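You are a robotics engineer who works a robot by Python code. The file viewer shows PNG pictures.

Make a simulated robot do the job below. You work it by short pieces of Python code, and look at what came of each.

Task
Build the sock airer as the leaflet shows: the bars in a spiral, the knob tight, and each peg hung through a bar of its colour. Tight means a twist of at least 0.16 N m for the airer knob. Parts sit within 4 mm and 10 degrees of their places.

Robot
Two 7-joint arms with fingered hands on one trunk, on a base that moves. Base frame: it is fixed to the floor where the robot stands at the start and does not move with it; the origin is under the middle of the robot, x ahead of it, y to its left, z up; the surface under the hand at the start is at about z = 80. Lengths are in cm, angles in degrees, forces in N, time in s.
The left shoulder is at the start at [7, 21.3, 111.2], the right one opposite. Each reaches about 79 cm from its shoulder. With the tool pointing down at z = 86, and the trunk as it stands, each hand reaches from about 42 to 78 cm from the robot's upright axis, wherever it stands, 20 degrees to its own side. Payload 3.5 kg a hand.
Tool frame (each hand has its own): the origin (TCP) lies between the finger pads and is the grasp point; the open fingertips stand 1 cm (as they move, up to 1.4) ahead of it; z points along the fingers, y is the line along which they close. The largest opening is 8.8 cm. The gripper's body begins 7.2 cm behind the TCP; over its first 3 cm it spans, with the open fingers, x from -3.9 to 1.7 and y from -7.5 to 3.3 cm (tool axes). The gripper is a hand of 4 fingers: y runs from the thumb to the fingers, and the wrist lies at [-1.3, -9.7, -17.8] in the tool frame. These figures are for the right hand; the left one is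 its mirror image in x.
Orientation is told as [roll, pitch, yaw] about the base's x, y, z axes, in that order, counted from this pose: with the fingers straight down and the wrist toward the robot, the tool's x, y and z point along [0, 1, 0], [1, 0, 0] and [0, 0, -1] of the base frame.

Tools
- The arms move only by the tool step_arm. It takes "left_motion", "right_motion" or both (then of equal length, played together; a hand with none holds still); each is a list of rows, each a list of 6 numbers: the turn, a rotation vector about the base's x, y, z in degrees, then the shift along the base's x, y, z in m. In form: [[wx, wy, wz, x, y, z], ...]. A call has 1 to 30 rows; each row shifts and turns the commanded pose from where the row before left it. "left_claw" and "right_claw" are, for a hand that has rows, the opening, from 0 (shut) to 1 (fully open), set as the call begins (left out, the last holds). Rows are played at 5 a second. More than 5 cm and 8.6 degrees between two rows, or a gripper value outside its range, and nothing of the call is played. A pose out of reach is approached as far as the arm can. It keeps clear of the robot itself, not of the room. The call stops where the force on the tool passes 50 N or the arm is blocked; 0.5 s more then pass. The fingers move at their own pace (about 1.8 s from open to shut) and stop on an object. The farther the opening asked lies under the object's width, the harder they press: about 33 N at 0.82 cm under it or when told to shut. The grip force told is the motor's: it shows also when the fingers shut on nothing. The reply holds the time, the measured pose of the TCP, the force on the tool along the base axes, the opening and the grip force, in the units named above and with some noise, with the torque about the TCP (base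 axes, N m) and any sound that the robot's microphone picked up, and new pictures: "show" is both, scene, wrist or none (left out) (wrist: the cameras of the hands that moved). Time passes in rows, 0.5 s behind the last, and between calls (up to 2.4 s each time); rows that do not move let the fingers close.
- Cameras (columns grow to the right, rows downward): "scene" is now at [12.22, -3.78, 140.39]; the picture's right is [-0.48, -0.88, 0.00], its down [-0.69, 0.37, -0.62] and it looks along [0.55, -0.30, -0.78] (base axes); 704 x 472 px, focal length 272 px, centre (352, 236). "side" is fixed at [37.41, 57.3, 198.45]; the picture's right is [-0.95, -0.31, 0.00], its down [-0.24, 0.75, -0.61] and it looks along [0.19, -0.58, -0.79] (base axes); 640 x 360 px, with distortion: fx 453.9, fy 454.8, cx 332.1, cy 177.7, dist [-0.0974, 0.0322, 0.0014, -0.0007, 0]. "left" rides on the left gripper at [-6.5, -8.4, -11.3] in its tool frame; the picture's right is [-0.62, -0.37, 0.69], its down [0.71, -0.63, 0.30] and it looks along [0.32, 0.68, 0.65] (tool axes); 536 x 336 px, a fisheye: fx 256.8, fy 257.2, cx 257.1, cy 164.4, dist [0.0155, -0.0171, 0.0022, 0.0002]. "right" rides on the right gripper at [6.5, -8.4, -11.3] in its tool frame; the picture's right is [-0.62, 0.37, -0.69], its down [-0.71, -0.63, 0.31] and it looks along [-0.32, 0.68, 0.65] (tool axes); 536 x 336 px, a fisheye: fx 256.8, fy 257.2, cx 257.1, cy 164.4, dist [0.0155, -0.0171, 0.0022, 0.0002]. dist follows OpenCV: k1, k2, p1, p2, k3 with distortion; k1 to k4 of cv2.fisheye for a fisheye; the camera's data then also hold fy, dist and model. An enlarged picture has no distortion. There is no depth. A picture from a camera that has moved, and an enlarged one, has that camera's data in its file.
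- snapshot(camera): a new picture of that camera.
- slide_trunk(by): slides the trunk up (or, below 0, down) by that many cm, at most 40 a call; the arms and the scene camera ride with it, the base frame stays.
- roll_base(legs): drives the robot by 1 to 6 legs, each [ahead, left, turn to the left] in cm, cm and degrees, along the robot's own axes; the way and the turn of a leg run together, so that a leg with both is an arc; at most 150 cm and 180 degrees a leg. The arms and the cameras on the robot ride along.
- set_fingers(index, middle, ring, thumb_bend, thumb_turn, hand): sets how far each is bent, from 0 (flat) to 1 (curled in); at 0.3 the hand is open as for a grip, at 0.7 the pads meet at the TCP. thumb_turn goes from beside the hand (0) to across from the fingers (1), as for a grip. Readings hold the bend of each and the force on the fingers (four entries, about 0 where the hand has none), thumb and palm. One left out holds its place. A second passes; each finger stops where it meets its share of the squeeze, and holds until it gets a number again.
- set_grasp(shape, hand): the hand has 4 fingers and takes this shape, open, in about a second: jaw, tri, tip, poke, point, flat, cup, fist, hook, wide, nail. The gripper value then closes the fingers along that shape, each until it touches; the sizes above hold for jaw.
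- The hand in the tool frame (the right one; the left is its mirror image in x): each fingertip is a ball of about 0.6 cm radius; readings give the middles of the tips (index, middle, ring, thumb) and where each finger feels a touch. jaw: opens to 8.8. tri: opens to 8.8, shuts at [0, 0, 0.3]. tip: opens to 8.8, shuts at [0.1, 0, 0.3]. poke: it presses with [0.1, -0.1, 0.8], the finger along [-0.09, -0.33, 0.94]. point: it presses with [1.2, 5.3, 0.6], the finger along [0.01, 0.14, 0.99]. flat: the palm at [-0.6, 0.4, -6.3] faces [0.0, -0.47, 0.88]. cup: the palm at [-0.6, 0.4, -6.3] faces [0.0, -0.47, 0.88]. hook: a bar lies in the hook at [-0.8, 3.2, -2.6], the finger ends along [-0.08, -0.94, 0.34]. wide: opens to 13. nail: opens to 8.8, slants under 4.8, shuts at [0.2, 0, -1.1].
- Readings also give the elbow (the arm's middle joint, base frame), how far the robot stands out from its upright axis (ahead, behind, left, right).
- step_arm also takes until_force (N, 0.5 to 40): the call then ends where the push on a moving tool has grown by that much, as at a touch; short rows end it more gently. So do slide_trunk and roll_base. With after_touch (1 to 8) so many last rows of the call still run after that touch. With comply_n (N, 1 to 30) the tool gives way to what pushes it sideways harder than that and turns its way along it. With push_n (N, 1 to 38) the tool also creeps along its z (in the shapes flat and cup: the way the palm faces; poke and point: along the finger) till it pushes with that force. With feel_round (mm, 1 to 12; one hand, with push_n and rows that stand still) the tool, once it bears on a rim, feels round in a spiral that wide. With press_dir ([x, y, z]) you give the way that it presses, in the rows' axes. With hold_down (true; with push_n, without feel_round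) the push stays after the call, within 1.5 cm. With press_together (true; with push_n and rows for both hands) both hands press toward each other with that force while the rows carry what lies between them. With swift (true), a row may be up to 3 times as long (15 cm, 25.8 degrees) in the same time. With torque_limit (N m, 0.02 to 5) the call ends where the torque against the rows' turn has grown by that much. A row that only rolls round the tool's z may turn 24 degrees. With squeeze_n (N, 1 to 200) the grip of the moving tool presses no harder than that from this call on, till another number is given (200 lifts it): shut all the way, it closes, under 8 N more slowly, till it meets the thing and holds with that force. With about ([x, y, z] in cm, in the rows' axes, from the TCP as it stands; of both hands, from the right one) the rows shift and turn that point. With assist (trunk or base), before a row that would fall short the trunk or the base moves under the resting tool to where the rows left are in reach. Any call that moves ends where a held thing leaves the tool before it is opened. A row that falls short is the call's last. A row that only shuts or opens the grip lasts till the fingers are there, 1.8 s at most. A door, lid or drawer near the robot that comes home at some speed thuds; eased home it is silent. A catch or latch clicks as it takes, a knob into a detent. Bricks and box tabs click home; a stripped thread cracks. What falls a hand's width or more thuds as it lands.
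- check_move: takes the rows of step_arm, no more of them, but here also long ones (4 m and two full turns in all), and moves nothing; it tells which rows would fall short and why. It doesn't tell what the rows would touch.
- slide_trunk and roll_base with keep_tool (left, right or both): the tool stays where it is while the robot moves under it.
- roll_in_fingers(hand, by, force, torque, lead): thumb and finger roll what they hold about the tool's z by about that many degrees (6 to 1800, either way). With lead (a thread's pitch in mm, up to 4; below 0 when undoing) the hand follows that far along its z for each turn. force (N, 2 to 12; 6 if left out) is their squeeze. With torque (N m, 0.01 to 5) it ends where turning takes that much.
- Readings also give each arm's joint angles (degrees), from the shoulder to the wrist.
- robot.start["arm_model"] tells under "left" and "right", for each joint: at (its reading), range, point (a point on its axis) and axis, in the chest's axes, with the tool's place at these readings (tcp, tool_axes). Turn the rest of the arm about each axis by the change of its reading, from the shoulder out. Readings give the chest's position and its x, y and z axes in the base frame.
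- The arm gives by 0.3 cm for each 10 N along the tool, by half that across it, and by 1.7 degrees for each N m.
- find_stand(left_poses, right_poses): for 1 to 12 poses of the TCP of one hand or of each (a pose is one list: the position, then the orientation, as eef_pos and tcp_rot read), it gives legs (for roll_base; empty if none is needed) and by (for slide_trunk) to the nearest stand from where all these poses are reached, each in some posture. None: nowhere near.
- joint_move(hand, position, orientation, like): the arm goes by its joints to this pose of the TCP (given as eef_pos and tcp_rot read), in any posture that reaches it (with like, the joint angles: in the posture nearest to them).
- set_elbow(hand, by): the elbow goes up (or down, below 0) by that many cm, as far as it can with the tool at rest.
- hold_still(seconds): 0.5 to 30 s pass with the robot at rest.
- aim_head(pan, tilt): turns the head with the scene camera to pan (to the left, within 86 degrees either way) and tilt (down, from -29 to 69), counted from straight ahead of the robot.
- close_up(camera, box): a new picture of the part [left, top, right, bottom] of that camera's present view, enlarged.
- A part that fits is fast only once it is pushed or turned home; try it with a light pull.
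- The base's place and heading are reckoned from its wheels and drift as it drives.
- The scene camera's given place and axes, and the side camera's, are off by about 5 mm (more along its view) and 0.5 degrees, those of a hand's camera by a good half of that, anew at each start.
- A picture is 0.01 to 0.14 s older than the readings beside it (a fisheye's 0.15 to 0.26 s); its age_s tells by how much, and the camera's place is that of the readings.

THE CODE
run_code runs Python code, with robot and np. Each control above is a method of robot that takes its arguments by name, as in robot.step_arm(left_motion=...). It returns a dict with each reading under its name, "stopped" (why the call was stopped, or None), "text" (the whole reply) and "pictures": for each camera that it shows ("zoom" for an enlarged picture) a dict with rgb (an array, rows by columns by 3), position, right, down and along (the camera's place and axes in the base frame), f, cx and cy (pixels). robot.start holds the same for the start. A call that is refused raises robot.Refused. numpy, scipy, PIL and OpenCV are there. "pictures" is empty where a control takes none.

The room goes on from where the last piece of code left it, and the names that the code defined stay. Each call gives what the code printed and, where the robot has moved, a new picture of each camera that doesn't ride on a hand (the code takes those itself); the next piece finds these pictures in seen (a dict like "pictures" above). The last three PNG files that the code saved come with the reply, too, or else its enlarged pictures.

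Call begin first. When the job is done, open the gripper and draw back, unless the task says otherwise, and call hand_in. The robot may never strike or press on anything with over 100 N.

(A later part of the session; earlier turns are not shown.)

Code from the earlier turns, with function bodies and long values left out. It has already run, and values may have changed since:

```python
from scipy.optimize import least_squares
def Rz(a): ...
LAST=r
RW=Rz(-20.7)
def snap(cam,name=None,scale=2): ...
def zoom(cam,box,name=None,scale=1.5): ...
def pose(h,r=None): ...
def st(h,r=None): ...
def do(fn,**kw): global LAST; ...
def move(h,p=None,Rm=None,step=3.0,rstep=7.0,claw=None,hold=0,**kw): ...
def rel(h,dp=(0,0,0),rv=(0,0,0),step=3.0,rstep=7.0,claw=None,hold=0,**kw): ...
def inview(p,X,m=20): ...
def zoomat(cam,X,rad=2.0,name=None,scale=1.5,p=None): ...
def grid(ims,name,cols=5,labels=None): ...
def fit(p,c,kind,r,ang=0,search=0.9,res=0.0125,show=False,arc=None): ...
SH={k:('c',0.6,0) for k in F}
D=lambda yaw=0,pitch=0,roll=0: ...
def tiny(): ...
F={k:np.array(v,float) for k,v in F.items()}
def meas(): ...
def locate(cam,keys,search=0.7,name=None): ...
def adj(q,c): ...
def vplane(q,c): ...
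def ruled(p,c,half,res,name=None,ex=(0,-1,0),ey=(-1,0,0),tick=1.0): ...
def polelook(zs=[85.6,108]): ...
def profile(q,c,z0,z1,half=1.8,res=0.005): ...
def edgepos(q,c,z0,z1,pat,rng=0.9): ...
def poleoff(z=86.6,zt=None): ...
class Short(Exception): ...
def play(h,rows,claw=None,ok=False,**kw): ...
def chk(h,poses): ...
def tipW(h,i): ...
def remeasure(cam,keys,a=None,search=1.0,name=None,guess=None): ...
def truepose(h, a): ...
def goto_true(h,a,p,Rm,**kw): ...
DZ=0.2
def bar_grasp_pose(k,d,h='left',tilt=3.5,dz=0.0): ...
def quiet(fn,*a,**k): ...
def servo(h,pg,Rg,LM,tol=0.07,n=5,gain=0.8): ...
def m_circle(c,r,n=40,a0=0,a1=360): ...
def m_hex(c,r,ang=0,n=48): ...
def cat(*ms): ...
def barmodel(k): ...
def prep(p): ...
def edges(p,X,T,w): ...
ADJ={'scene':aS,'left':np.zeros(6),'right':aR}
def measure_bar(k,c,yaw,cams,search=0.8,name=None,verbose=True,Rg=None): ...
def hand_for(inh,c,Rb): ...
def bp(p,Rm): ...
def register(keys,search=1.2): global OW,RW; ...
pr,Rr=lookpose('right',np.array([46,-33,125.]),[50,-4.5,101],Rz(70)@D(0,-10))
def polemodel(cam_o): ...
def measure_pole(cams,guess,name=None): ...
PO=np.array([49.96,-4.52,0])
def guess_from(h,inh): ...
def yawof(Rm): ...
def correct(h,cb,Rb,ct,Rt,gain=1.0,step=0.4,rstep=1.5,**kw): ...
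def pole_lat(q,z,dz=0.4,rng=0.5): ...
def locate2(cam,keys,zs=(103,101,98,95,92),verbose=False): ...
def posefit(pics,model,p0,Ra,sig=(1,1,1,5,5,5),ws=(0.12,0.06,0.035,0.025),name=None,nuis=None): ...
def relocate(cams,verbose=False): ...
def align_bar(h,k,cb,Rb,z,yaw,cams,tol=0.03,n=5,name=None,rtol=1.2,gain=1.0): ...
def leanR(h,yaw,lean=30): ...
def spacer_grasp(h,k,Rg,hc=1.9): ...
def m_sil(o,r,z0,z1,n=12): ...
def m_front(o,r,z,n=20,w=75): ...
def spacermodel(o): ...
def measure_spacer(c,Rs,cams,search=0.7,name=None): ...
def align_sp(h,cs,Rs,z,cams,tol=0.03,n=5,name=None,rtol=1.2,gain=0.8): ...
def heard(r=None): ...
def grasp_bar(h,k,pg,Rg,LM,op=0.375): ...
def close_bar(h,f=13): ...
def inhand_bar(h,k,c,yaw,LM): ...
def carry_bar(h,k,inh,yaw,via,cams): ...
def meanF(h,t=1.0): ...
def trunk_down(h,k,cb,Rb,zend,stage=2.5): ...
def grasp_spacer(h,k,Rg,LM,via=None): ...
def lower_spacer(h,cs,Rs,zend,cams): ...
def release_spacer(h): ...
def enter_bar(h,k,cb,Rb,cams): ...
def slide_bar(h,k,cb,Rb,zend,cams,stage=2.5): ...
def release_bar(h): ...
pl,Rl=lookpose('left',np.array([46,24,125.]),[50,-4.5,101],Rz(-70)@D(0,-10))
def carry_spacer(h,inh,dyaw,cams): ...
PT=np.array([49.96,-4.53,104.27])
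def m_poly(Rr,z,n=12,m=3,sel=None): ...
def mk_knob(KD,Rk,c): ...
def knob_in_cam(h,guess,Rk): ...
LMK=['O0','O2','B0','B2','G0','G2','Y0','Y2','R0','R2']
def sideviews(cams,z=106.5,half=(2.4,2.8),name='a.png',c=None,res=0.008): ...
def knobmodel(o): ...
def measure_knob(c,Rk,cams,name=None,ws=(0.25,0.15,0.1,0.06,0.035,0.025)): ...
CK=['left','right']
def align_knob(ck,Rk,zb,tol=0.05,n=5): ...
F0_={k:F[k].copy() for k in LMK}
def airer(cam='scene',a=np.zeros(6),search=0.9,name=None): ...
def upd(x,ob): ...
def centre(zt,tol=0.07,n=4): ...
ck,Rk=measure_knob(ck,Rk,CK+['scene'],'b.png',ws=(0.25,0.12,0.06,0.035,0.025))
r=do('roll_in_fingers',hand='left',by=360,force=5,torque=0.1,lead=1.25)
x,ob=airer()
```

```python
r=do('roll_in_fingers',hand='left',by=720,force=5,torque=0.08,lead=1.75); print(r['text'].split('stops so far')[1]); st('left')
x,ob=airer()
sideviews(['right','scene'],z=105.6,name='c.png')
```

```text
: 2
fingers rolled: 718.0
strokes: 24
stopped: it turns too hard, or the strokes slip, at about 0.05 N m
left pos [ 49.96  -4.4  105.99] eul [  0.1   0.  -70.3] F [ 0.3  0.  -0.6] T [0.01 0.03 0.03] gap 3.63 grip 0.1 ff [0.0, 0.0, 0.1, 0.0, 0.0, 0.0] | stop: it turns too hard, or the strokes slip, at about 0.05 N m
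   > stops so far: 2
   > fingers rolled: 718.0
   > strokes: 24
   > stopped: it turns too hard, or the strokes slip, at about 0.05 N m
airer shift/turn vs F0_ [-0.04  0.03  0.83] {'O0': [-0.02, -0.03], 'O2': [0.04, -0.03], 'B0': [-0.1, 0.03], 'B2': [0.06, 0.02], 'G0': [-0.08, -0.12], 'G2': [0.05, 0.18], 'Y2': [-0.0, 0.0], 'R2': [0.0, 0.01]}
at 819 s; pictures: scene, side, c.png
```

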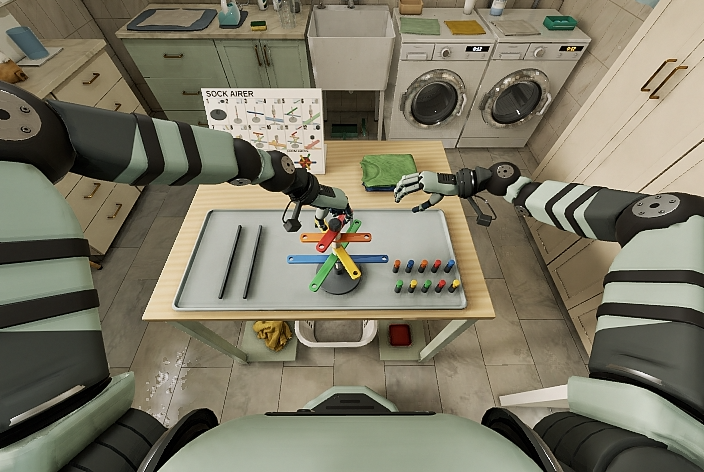

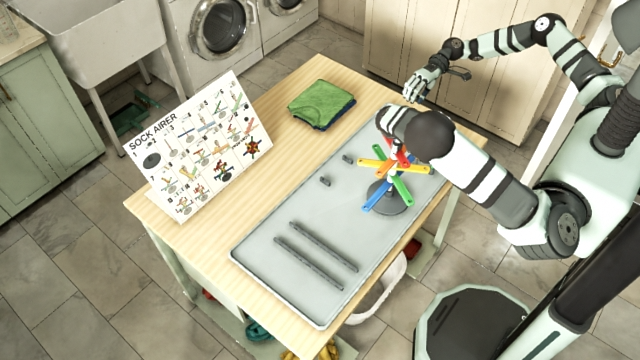

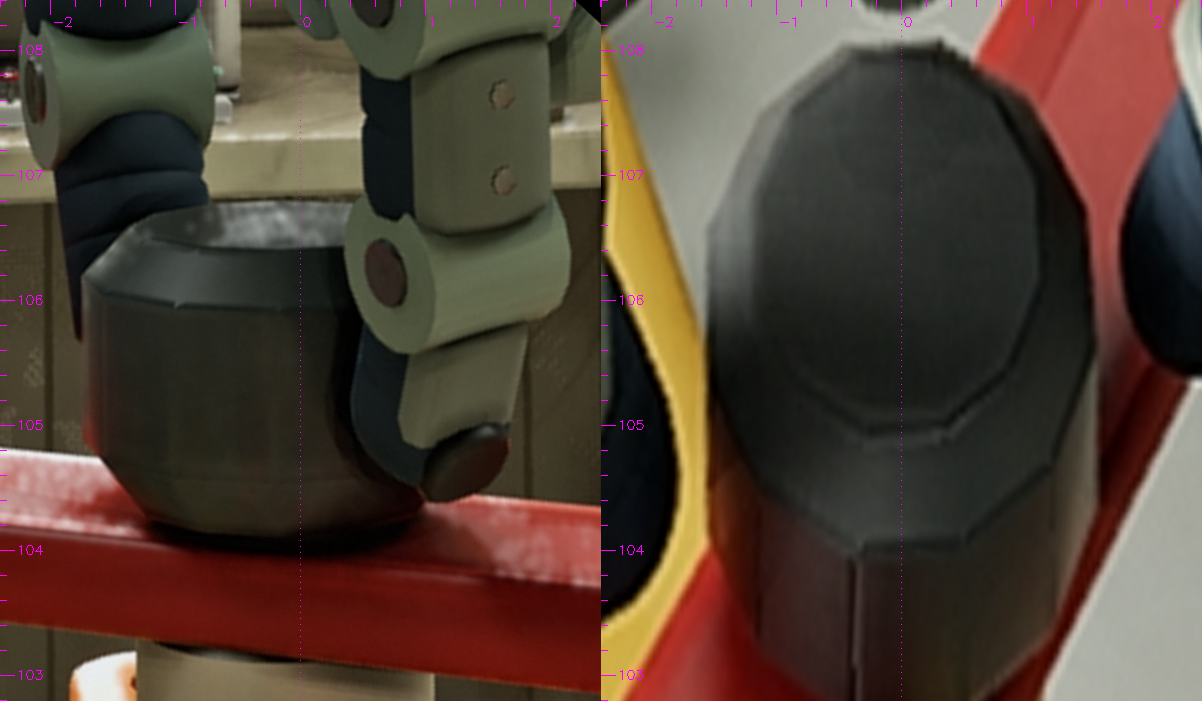

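```python
print(DZ)
# rough hand model (right hand, tool frame): list of (point, radius)
def handpts(h,claw=0.35):
    g=claw*8.8/2+0.6; P=[]
    def seg(a,b,r,n=6):
        for t in np.linspace(0,1,n): P.append((np.array(a)*(1-t)+np.array(b)*t,r))
    seg((0,g,0.3),(0.6,g+1.3,-3),0.8); seg((0.6,g+1.3,-3),(1,2.3,-7.5),1.0)
    seg((0,-g,0.3),(0,-g-1.3,-3),0.8); seg((0,-g-1.3,-3),(0.3,-4.5,-7),1.4)
    seg((-1,0.5,-4),(-1,2.5,-5),1.0,3); seg((-2.6,0.5,-4.6),(-2.8,2.5,-5.5),1.0,3)
    for x in(-2.9,-1,0.9):
        for y in np.linspace(-6.5,2.3,6):
            for z in(-8.2,-10): P.append((np.array([x,y,z]),1.1))
    seg((-1,-4,-11),(-1.3,-9.7,-17.8),3.6); seg((2,-7,-14),(6.5,-8.4,-11.3),1.5); P.append((np.array([6.5,-8.4,-11.3]),2.6))
    seg((-1.3,-9.7,-17.8),(-1.3,-14,-25),4.5,3)
    A=np.array([p for p,r in P]); r=np.array([r for p,r in P])
    if h=='left': A[:,0]*=-1
    return A,r
def airpts(pegs=()):
    out=[];nm=[]
    for c in 'BGYOR':
        a,b=F[c+'0'],F[c+'2']; u=(b-a)/np.linalg.norm(b-a); v=np.cross([0,0,1],u); L=np.linalg.norm(b-a)
        for t in np.arange(-1.3,L+1.31,0.5):
            for s in(-1.2,0,1.2):
                for z in(0,-0.8): out.append(a+u*t+v*s+[0,0,z]); nm.append(c)
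    for z in np.arange(82,106.7,0.5):
        for an in np.arange(0,360,45): out.append(PO+[1.6*np.cos(np.radians(an)),1.6*np.sin(np.radians(an)),z]); nm.append('pole')
    for k in pegs:
        for z in(1.1,0,-1.5,-3):
            for an in np.arange(0,360,90): out.append(F[k]+[0.8*np.cos(np.radians(an)),0.8*np.sin(np.radians(an)),z]); nm.append('peg'+k)
    return np.array(out),nm
def clear(h,p,Rm,skip='',pegs=(),claw=0.35):
    A,r=handpts(h,claw); W=p+A@Rm.T; B,nm=airpts(pegs); keep=np.array([n!=skip for n in nm]); B=B[keep]; nm=[n for n in nm if n!=skip]
    d=np.linalg.norm(W[:,None]-B[None],axis=2)-r[:,None]; i,j=np.unravel_index(d.argmin(),d.shape); return round(d.min(),1),nm[j],A[i].round(1).tolist()
pg=np.r_[F['B2'][:2]+[0,0.8],89.5+0.3]
for yaw in(-20,0,20):
    for lean in(0,15,30):
        Rm=leanR('right',yaw,lean); print(yaw,lean,clear('right',pg,Rm,'B'),Rm[:,2].round(2))
```

```text
0.2
-20 0 (np.float64(0.7), 'O', [-1.0, -4.0, -11.0]) [ 0.  0. -1.]
-20 15 (np.float64(2.8), 'Y', [6.5, -8.4, -11.3]) [ 0.09  0.24 -0.97]
-20 30 (np.float64(3.9), 'Y', [6.5, -8.4, -11.3]) [ 0.17  0.47 -0.87]
0 0 (np.float64(1.4), 'Y', [6.5, -8.4, -11.3]) [ 0.  0. -1.]
0 15 (np.float64(3.2), 'Y', [6.5, -8.4, -11.3]) [ 0.    0.26 -0.97]
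0 30 (np.float64(5.6), 'Y', [6.5, -8.4, -11.3]) [ 0.    0.5  -0.87]
20 0 (np.float64(1.0), 'O', [0.9, 2.3, -10.0]) [ 0.  0. -1.]
20 15 (np.float64(3.6), 'O', [0.9, 2.3, -8.2]) [-0.09  0.24 -0.97]
20 30 (np.float64(5.7), 'O', [1.0, 2.3, -7.5]) [-0.17  0.47 -0.87]
at 819 s; pictures: none, as the robot has not moved
```

```python
Rh=leanR('right',0,22)
way=[(np.array([54,-27,105.]),pose('right')[1]),(np.array([50,-24,100.]),Rh),(pg+[0,-1.5,3.5+DZ],Rh)]
print(chk('right',way))
for p_,R_ in way: move('right',p_,R_,step=2,rstep=6)
do('set_grasp',shape='tri',hand='right'); rel('right',claw=0.5,hold=5); st('right')
a=locate('right',LMK,name='a.png'); snap('right','b.png')
```

```text
every row is in reach
right pos [ 50.26 -18.34  93.51] eul [21.8  0.   0.3] F [ 0.3 -0.1  0.6] T [ 0.03 -0.03 -0.04] gap 4.31 grip 0.1 ff [0.0, 0.0, 0.1, 0.0, 0.0, 0.0] | stop: None
   > right joints allow a turn about the tool's z of: [240.0, -220.0]
   > stops so far: 2
locate right [('O2', [-0.08, -0.11]), ('B2', [0.05, 0.04])] adj [ 0.01 -0.01 -0.19 -0.04  0.08 -0.1 ] cost 4.0
at 829 s; pictures: scene, side, a.png, b.png
```

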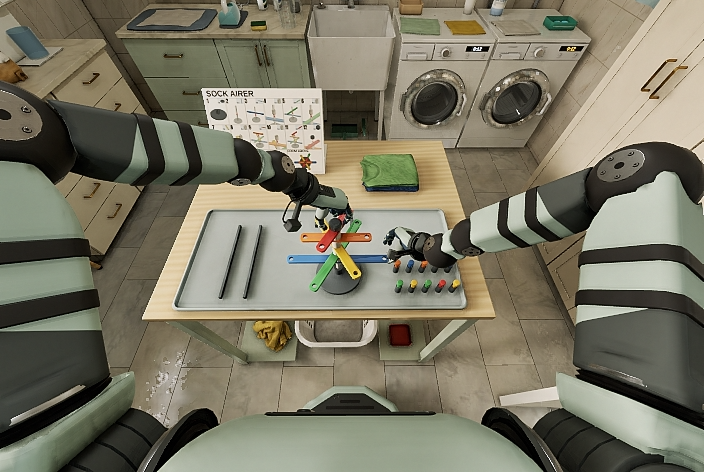

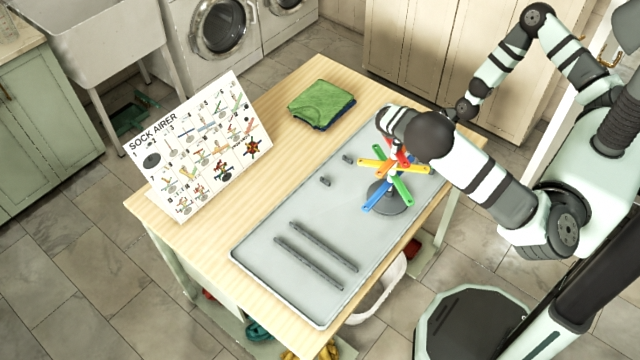

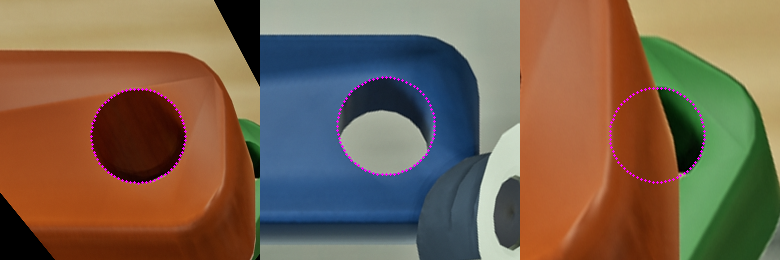

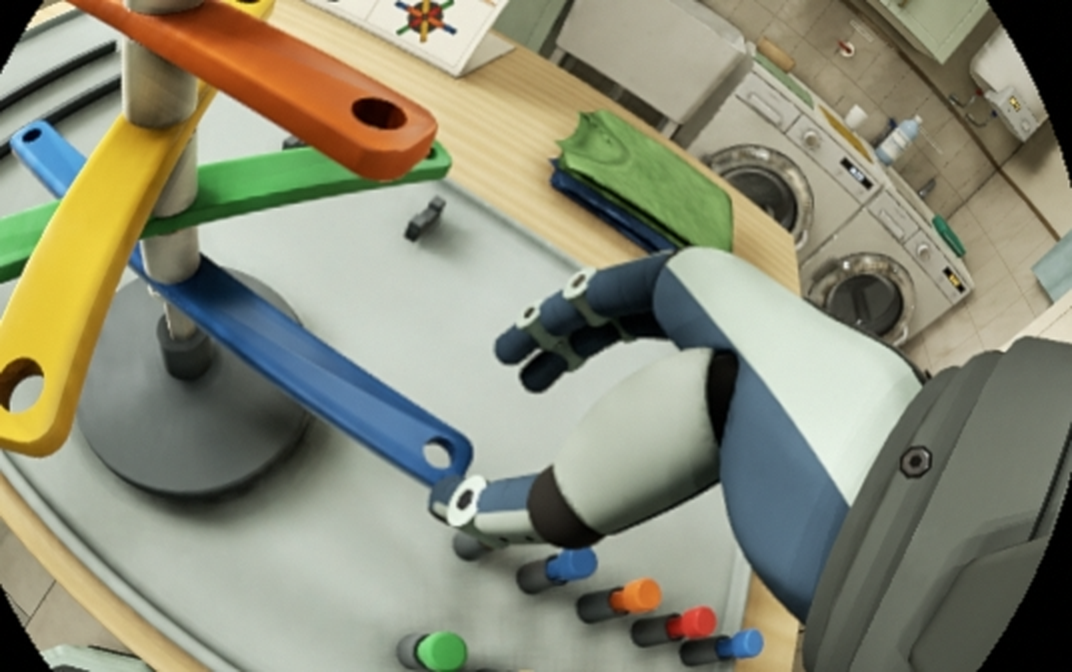

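```python
do('set_grasp',shape='tip',hand='right'); rel('right',claw=0.45,hold=5)
cb=F['B2']+(PO-F['B2'])*np.array([1,1,0])*1.2/13+[0,0,-0.4]
pg=cb-0.3*Rh[:,2]+[0,0,DZ]
a=locate('right',LMK); goto_true('right',a,pg+[0,0,1.2],Rh,hold=2)
a=servo('right',pg,Rh,LMK,tol=0.08); st('right')
zoomat('right',cb,rad=3.5,name='a.png')
```

```text
locate right [('O2', [-0.08, -0.11]), ('B2', [0.05, 0.05])] adj [ 0.01 -0.01 -0.2  -0.04  0.08 -0.11] cost 4.1
servo 4 err [-0.03 -0.03 -0.07] rot [ 0.3  -0.2   0.06]
right pos [ 50.08 -16.36  90.09] eul [21.8  0.1 -0.2] F [ 0.  -1.2  0.8] T [-0.02  0.   -0.04] gap 3.97 grip 0.0 ff [0.1, 0.1, 0.0, 0.0, 0.0, 0.0] | stop: None
   > right joints allow a turn about the tool's z of: [100.0, -230.0]
   > stops so far: 2
at 837 s; pictures: scene, side, a.png
```

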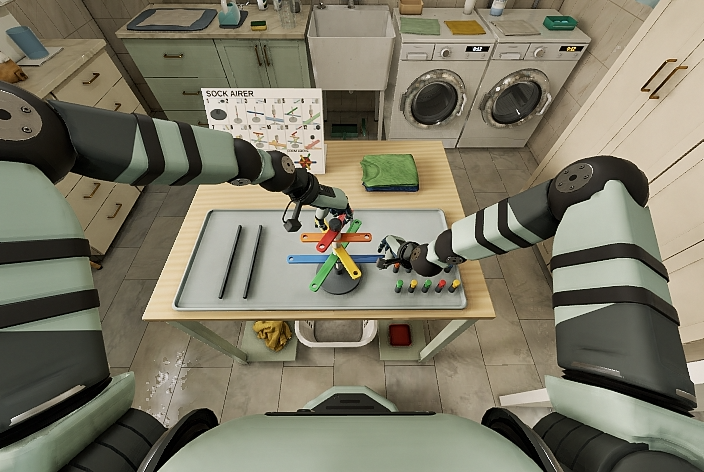

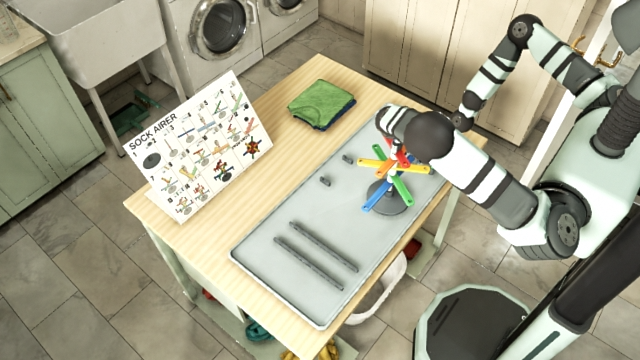

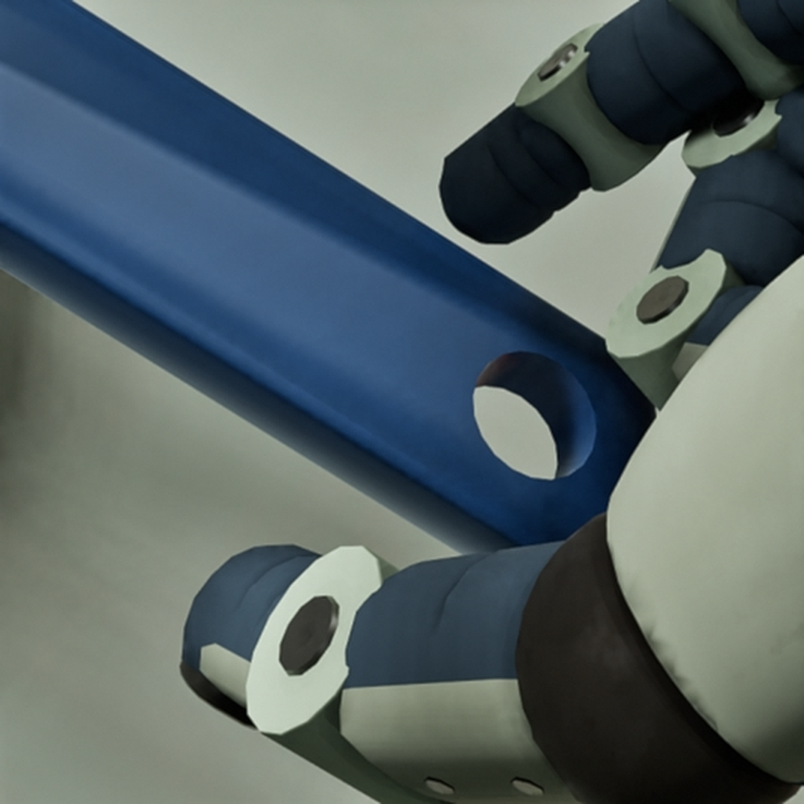

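```python
rel('right',claw=0.31,hold=4); rel('right',claw=0.0,hold=8,squeeze_n=6); st('right'); print(LAST['right_touch'],LAST['right_fingertips'])
print(meanF('right',1.5))
rel('left',claw=0.55,hold=4); rel('left',(0,0,0.1),hold=1)
do('set_grasp',shape='tri',hand='left'); move('left',pose('left')[0],D(-50),claw=0.44,rstep=5,hold=5); st('left')
x,ob=airer(); upd(x,ob)
relocate(['left'],verbose=True); ck,Rk=measure_knob(np.r_[ck[:2],106.55],Rz(-98),['left','scene'],'b.png',ws=(0.25,0.12,0.06,0.035,0.025))
print(truepose('left',ADJ['left'])[0])
```

```text
right pos [ 50.07 -16.35  90.08] eul [21.8  0.1 -0.2] F [-0.7 -0.1 -0.6] T [-0.01  0.02 -0.02] gap 2.12 grip 6.2 ff [5.3, 0.1, 0.0, 0.0, 5.2, 0.1] | stop: None
   > right joints allow a turn about the tool's z of: [100.0, -230.0]
   > stops so far: 2
[[-0.05, 1.22, 0.31], None, None, [-0.05, -1.18, 0.25]] [[0.03, 1.63, 0.27], [-0.66, -0.2, -4.89], [-2.11, -0.48, -5.49], [-0.03, -1.54, 0.17]]
[-0.05  0.26  0.1 ]
left pos [ 49.86  -4.48 106.14] eul [ -0.1   0.  -50.2] F [0.7 0.2 0.8] T [ 0.04 -0.01 -0.03] gap 3.86 grip 0.0 ff [0.0, 0.0, 0.1, 0.0, 0.0, 0.0] | stop: None
   > left joints allow a turn about the tool's z of: [180.0, -100.0]
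   > stops so far: 2
airer shift/turn vs F0_ [-0.03  0.    1.29] {'O0': [0.04, -0.0], 'O2': [0.03, -0.01], 'B0': [-0.2, -0.0], 'G0': [-0.05, -0.02], 'G2': [-0.0, 0.04], 'Y2': [0.01, -0.07], 'R2': [0.03, 0.06]}
left ['O2', 'B2', 'Y2', 'R2'] [] [-0.05 -0.13 -0.02 -0.02 -0.05  0.1 ] cost 4.2
knob [ 49.94  -4.47 106.57] bottom off [-0.11  0.15] tilt [2.4 2.5] yaw -97.8 l46/87 s33/87
[ 49.87  -4.59 106.24]
at 849 s; pictures: scene, side, b.png
```

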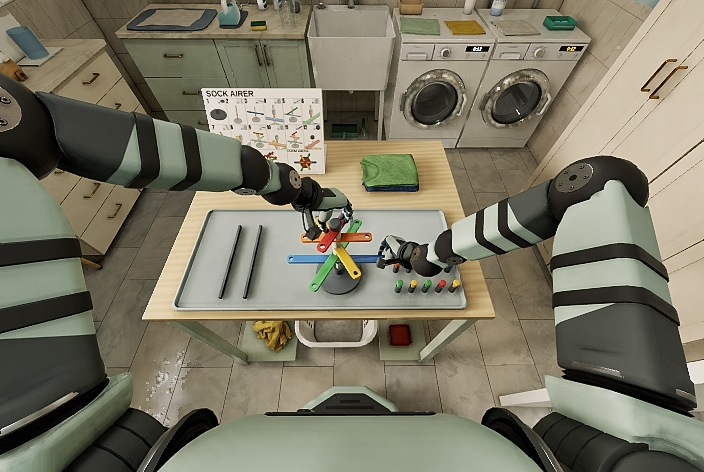

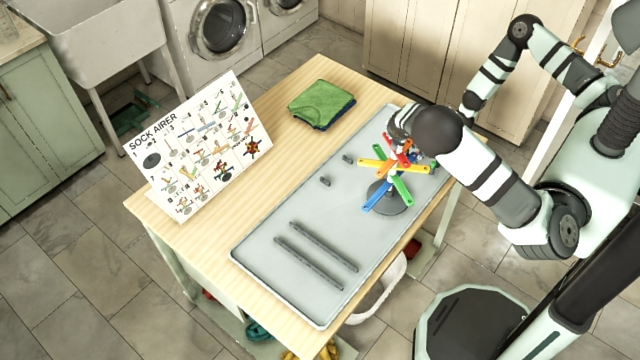

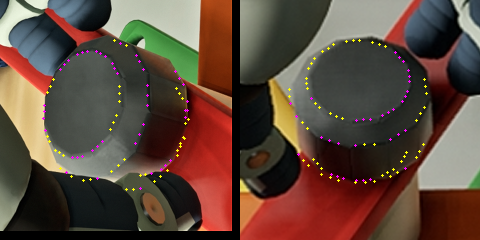

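```python
ck[:2]=[49.93,-4.49]
centre(105.97)
rel('left',claw=0.0,hold=8,squeeze_n=6); st('left'); print(LAST['left_touch'],meanF('left',1.0))
rel('left',claw=0.0,hold=5,squeeze_n=18); st('left'); print(LAST['left_touch'],meanF('left',1.0))
def torq(n=10):
    T=[];Fr=[];Fl=[]
    for i in range(n):
        do('hold_still',seconds=0.5); T.append(np.array(LAST['left_ft_torque'])@RW); Fr.append(np.array(LAST['right_mean force'])@RW); Fl.append(np.array(LAST['left_mean force'])@RW)
    T=np.array(T); print('torque',T.mean(0).round(3),'+-',(T.std(0)/np.sqrt(n)).round(3),'F right',np.mean(Fr,0).round(2),'F left',np.mean(Fl,0).round(2)); return T.mean(0)
T0=torq()
```

```text
centre 4 [ 49.78  -4.9  105.94] [0.15 0.41 0.03] [-0.01 -0.06 -0.  ]
left pos [ 49.94  -4.68 105.95] eul [ -0.1   0.  -50.2] F [ 1.4 -0.5 -1.2] T [0.03 0.01 0.02] gap 2.56 grip 4.8 ff [2.1, 2.8, 0.0, 0.0, 4.0, 0.0] | stop: None
   > left joints allow a turn about the tool's z of: [180.0, -100.0]
   > stops so far: 2
[[-0.76, 1.18, 0.3], [0.41, 1.45, 0.27], None, [0.08, -1.73, 0.16]] [ 0.82 -0.29  0.22]
left pos [ 49.87  -4.49 105.87] eul [ -0.1   0.  -50.2] F [ 1.   0.7 -0.6] T [-0.06 -0.01  0.02] gap 2.28 grip 13.4 ff [7.3, 7.9, 0.0, 0.1, 13.6, 0.0] | stop: None
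   > left joints allow a turn about the tool's z of: [180.0, -100.0]
   > stops so far: 2
[[-0.56, 1.33, 0.35], [0.46, 1.38, 0.3], None, [-0.02, -1.66, 0.15]] [1.1  0.22 0.16]
torque [-0.03 -0.02 -0.  ] +- [0.01 0.01 0.01] F right [-0.   -0.03  0.06] F left [0.98 0.21 0.05]
at 863 s; pictures: scene, side, 5350_zoom.png, 5351_zoom.png, 5352_zoom.png
```

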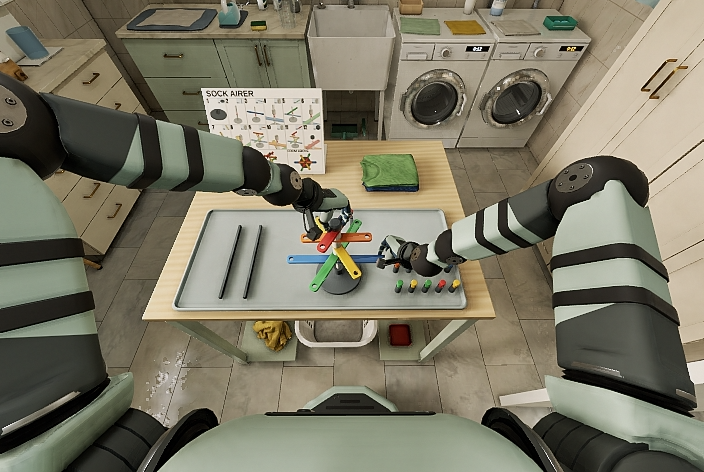

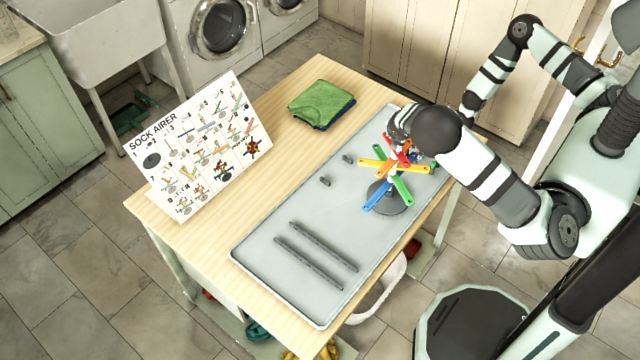

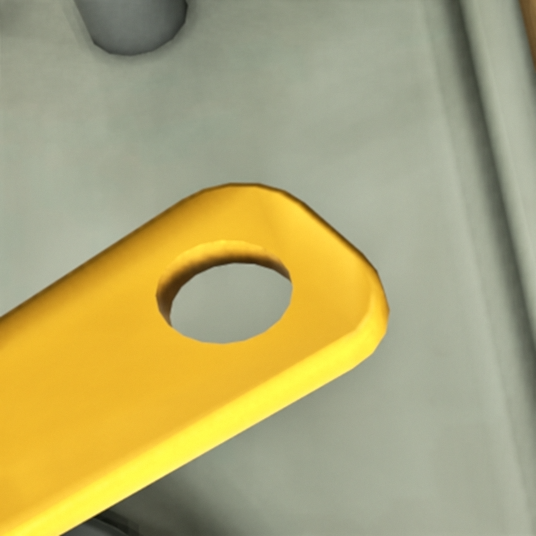

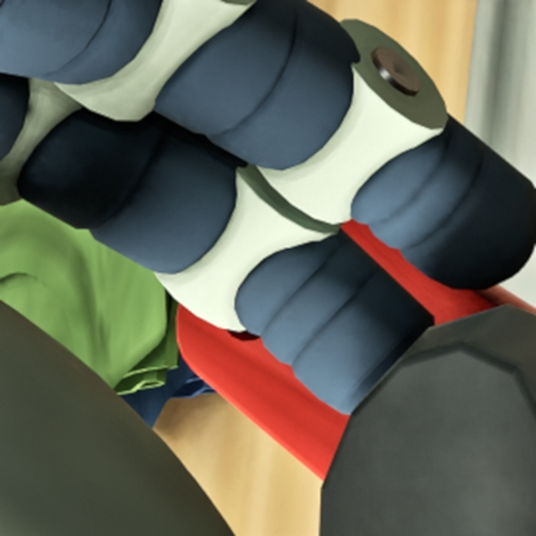

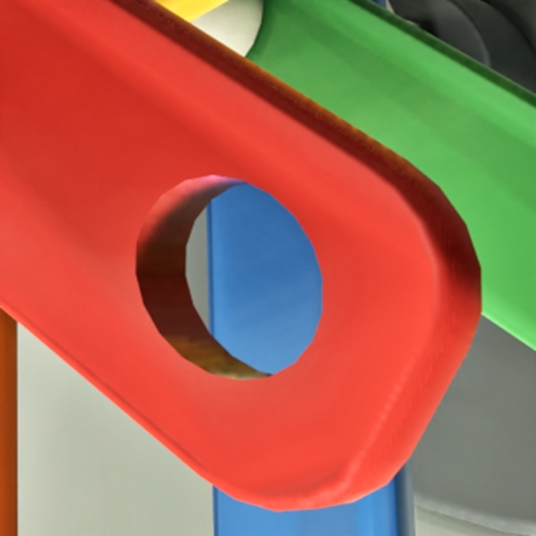

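```python
rel('left',(0.1,0.03,0),hold=3); print(meanF('left',1.5))
rel('left',(0.05,0,0),hold=3); print(meanF('left',1.5))
r=rel('left',(0,0,0),(0,0,-15),rstep=0.75,torque_limit=0.12); st('left'); print(heard())
T=torq(8)
x,ob=airer(); tiny()
```

```text
[-1.29 -0.03 -0.24]
[-1.16  0.13 -0.05]
left pos [ 50.12  -4.51 105.93] eul [ -0.1  -0.3 -54.5] F [-0.6 -0.7  0.2] T [-0.   -0.04  0.12] gap 1.99 grip 17.9 ff [8.7, 9.0, 0.1, 0.1, 17.5, 0.0] | stop: stopped in row 8 (left hand): the torque grew by the amount asked; the commanded pose is now the measured one
   > left joints allow a turn about the tool's z of: [180.0, -100.0]
   > stops so far: 2
   > stopped in row 8 (left hand): the torque grew by the amount asked; the commanded pose is now the measured one
[]
torque [-0.06 -0.03  0.16] +- [0.01 0.   0.01] F right [ 0.01 -0.08  0.08] F left [-1.75  0.36 -0.04]
airer shift/turn vs F0_ [-0.01 -0.    1.17] {'O2': [0.03, -0.01], 'B0': [-0.17, 0.0], 'G0': [-0.04, -0.03], 'G2': [0.02, 0.05], 'Y2': [0.01, -0.06], 'R2': [0.04, 0.06]}
at 875 s; pictures: scene, side, t.png
```

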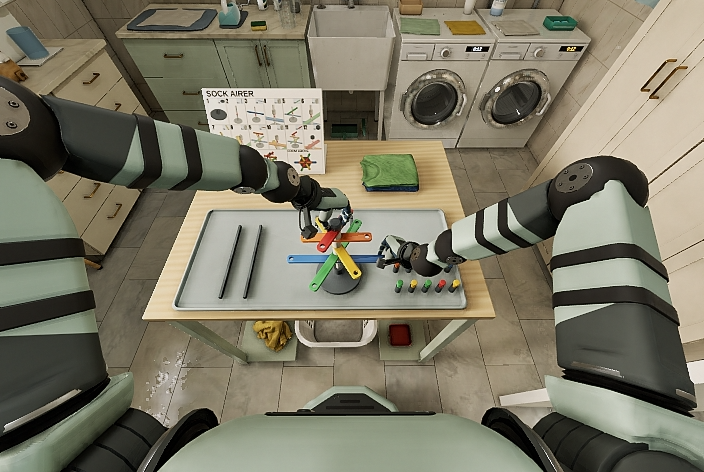

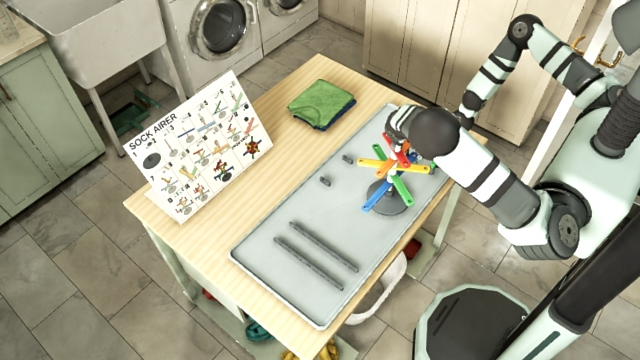

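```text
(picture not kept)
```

```python
rel('left',(-0.06,0.01,0),hold=3); T=torq(4)
for i in range(6):
    r=rel('left',(0,0,0),(0,0,-1.5),rstep=0.4,hold=2); st('left'); print(heard())
    T=torq(6)
    if T[2]>0.235: break
x,ob=airer(); tiny()
```

```text
torque [-0.06 -0.06  0.2 ] +- [0.   0.01 0.01] F right [0.12 0.21 0.13] F left [-0.72 -0.4   0.08]
left pos [ 50.05  -4.48 105.93] eul [ -0.2  -0.6 -55.5] F [-0.8 -1.3 -0.4] T [-0.06 -0.07  0.29] gap 1.99 grip 18.5 ff [9.5, 10.6, 0.0, 0.1, 17.4, 0.0] | stop: None
   > left joints allow a turn about the tool's z of: [180.0, -110.0]
   > stops so far: 2
[]
torque [-0.06 -0.06  0.26] +- [0.01 0.01 0.01] F right [ 0.17  0.64 -0.08] F left [-1.35 -1.97  0.14]
airer shift/turn vs F0_ [0.01 0.   1.23] {'O2': [0.02, -0.01], 'B0': [-0.18, 0.0], 'G0': [-0.04, -0.03], 'G2': [0.02, 0.05], 'Y2': [0.01, -0.06], 'R2': [0.03, 0.05]}
at 882 s; pictures: scene, side, t.png
```

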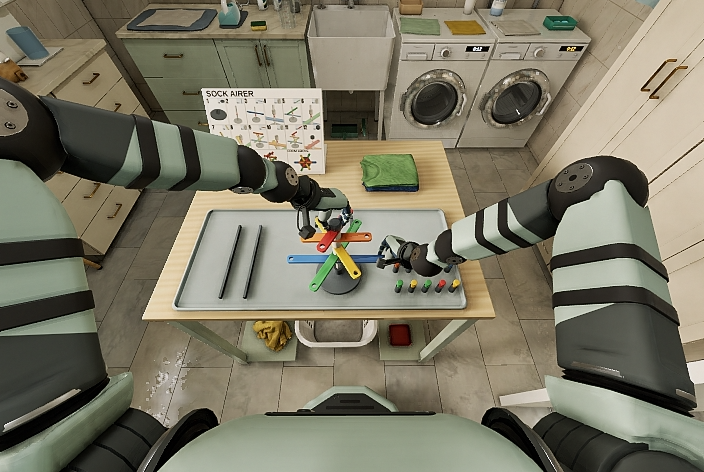

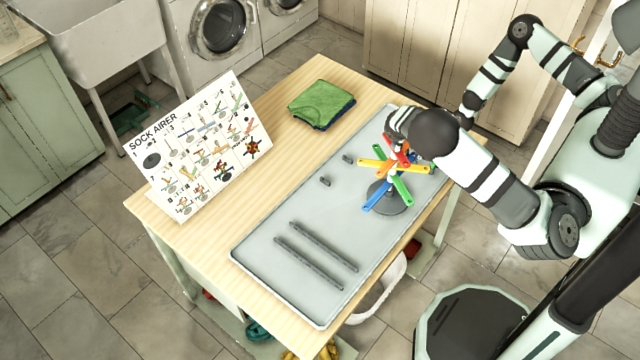

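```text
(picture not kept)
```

```python
rel('left',claw=0.5,hold=8); st('left'); print(heard())
rel('right',claw=0.5,hold=6); st('right')
x,ob=airer(); upd(x,ob)
relocate(['left'],verbose=True); ck,Rk=measure_knob(np.r_[ck[:2],106.55],Rz(-98),['left','scene'],'b.png',ws=(0.25,0.12,0.06,0.035,0.025))
rel('left',(0,0,5),step=1.5); rel('right',(0,-2,4),step=1.5,hold=2)
zoomat('scene',PT,rad=6,name='a.png')
```

```text
left pos [ 50.02  -4.56 105.91] eul [ -0.2  -0.5 -56. ] F [-0.4 -0.3 -0.3] T [ 0.02 -0.02  0.06] gap 4.46 grip 0.0 ff [0.0, 0.0, 0.0, 0.0, 0.0, 0.0] | stop: None
   > left joints allow a turn about the tool's z of: [180.0, -110.0]
   > stops so far: 2
[]
right pos [ 50.05 -16.42  89.97] eul [21.8  0.1 -0.2] F [-0.2 -0.4 -0.1] T [ 0.01 -0.01 -0.01] gap 4.37 grip 0.1 ff [0.0, 0.1, 0.0, 0.0, 0.0, 0.0] | stop: None
   > right joints allow a turn about the tool's z of: [100.0, -230.0]
   > stops so far: 2
airer shift/turn vs F0_ [-0.03  0.    1.23] {'O2': [0.04, -0.01], 'B0': [-0.2, -0.01], 'G0': [-0.05, -0.04], 'G2': [0.01, 0.06], 'Y2': [0.01, -0.05], 'R2': [0.05, 0.07]}
left ['O2', 'B2', 'G2', 'Y0', 'Y2', 'R2'] [] [ 0.04 -0.08 -0.03  0.01 -0.    0.15] cost 6.3
knob [ 50.01  -4.52 106.52] bottom off [ 0.02 -0.02] tilt [-0.9  0.7] yaw -98.7 l54/87 s41/87
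at 890 s; pictures: scene, side, b.png, a.png
```

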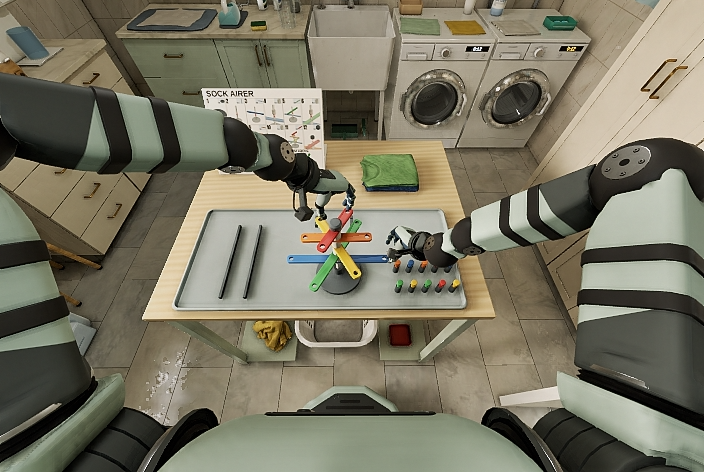

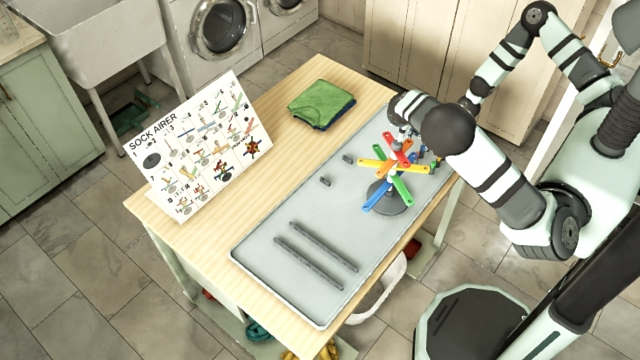

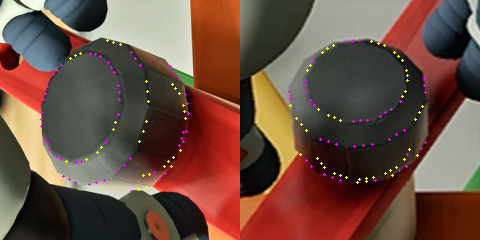

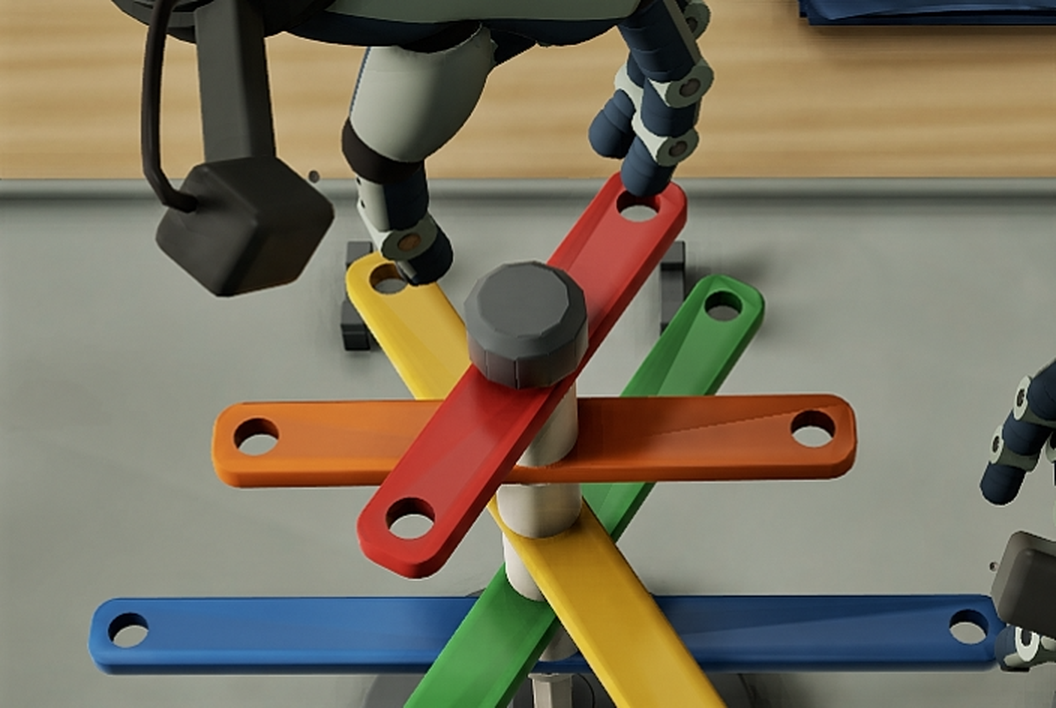

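```python
print(pl,pr)
print(chk('left',[(np.array([48,2,114.]),pose('left')[1]),(pl,Rl)]))
move('left',np.array([48,2,114.]),step=2); move('left',pl,Rl,step=2.5,hold=2); st('left')
rel('right',(0,-4,4),step=2,hold=3); st('right')
snap('right','a.png')
zoomat('right',np.array([44.4,-24,84.]),rad=4.5,name='b.png')
zoom('scene',[225,135,330,182],'c.png',1.6);
```

```text
[ 53.89  14.55 115.57] [ 53.89 -23.55 115.57]
every row is in reach
left pos [ 54.11  14.75 115.7 ] eul [ -6.  -14.7 -75.5] F [ 0.   0.8 -0.1] T [ 0.03 -0.01 -0.03] gap 4.46 grip 0.0 ff [0.1, 0.0, 0.0, 0.1, 0.1, 0.1] | stop: None
   > left joints allow a turn about the tool's z of: [70.0, -180.0]
   > stops so far: 2
right pos [ 49.92 -22.39  98.03] eul [21.8  0.2 -0.2] F [0.5 0.5 0.6] T [-0.    0.04 -0.03] gap 4.37 grip 0.0 ff [0.1, 0.0, 0.1, 0.0, 0.0, 0.0] | stop: None
   > right joints allow a turn about the tool's z of: [230.0, -210.0]
   > stops so far: 2
at 895 s; pictures: scene, side, a.png, b.png, c.png
```

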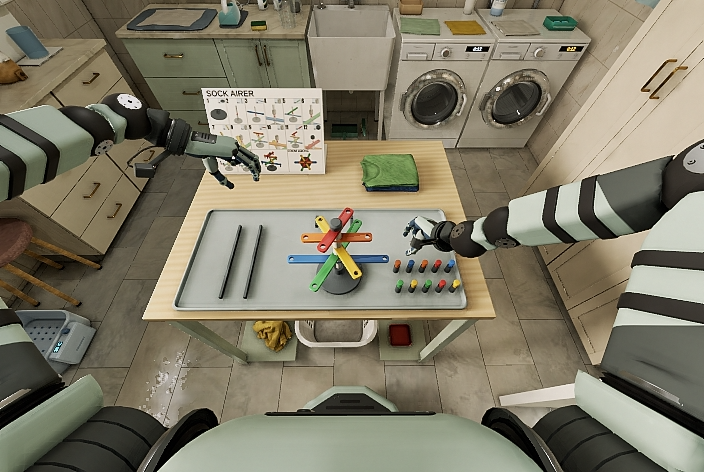

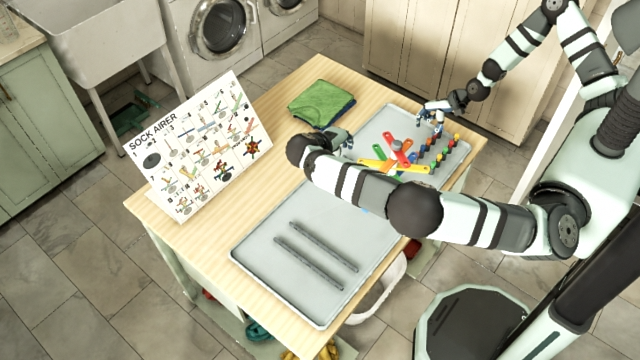

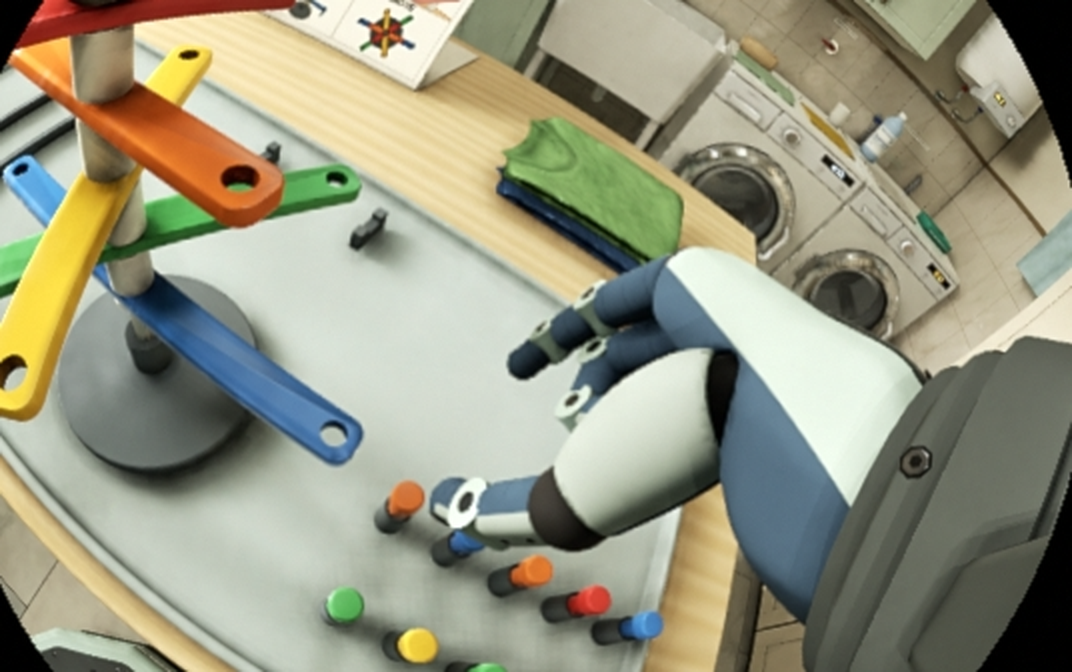

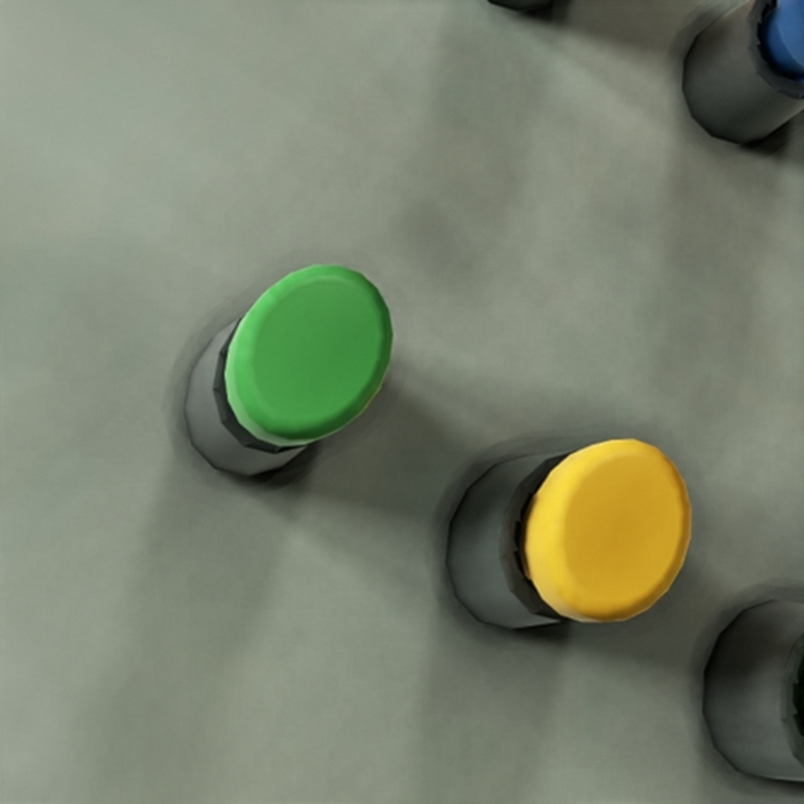

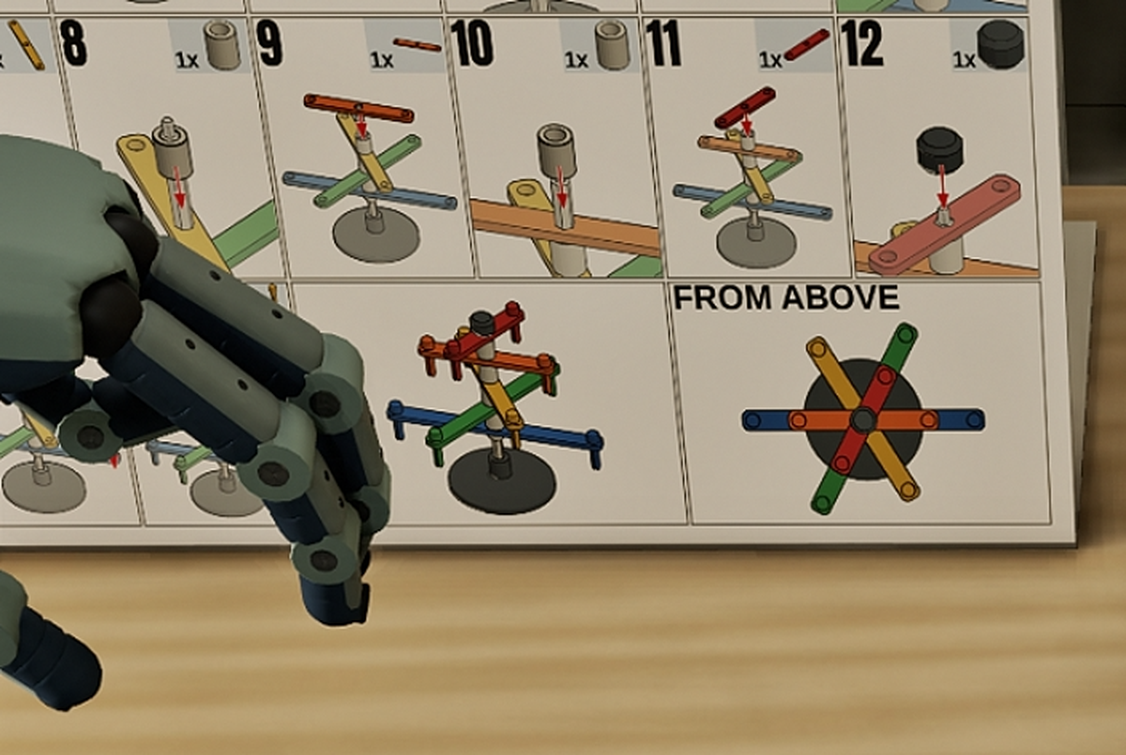

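```python
x,ob=airer(); upd(x,ob); ADJ['scene']=np.zeros(6)
relocate(['left','right'],verbose=True)
sideviews(['right','scene'],z=83.5,half=(2,4.5),name='a.png',c=np.array([50.93,-22.05,0]),res=0.01)
sideviews(['right','scene'],z=83.5,half=(2,4.5),name='b.png',c=np.array([50.93,-38.05,0]),res=0.01)
```

```text
airer shift/turn vs F0_ [-0.04 -0.    1.14] {'O0': [0.06, 0.01], 'O2': [0.01, -0.0], 'B0': [-0.19, -0.0], 'B2': [0.16, -0.01], 'G0': [-0.06, -0.06], 'G2': [0.02, 0.08], 'Y0': [-0.05, 0.04], 'Y2': [0.0, -0.04], 'R0': [-0.05, -0.1], 'R2': [0.06, 0.09]}
left ['O0', 'G0', 'G2', 'Y0', 'Y2', 'R0', 'R2'] [] [-0.05 -0.09  0.13  0.    0.04  0.03] cost 6.4
right ['O2', 'B2', 'G0', 'Y0'] [] [ 0.02 -0.02 -0.1   0.06  0.02 -0.09] cost 2.0
at 895 s; pictures: a.png, b.png
```

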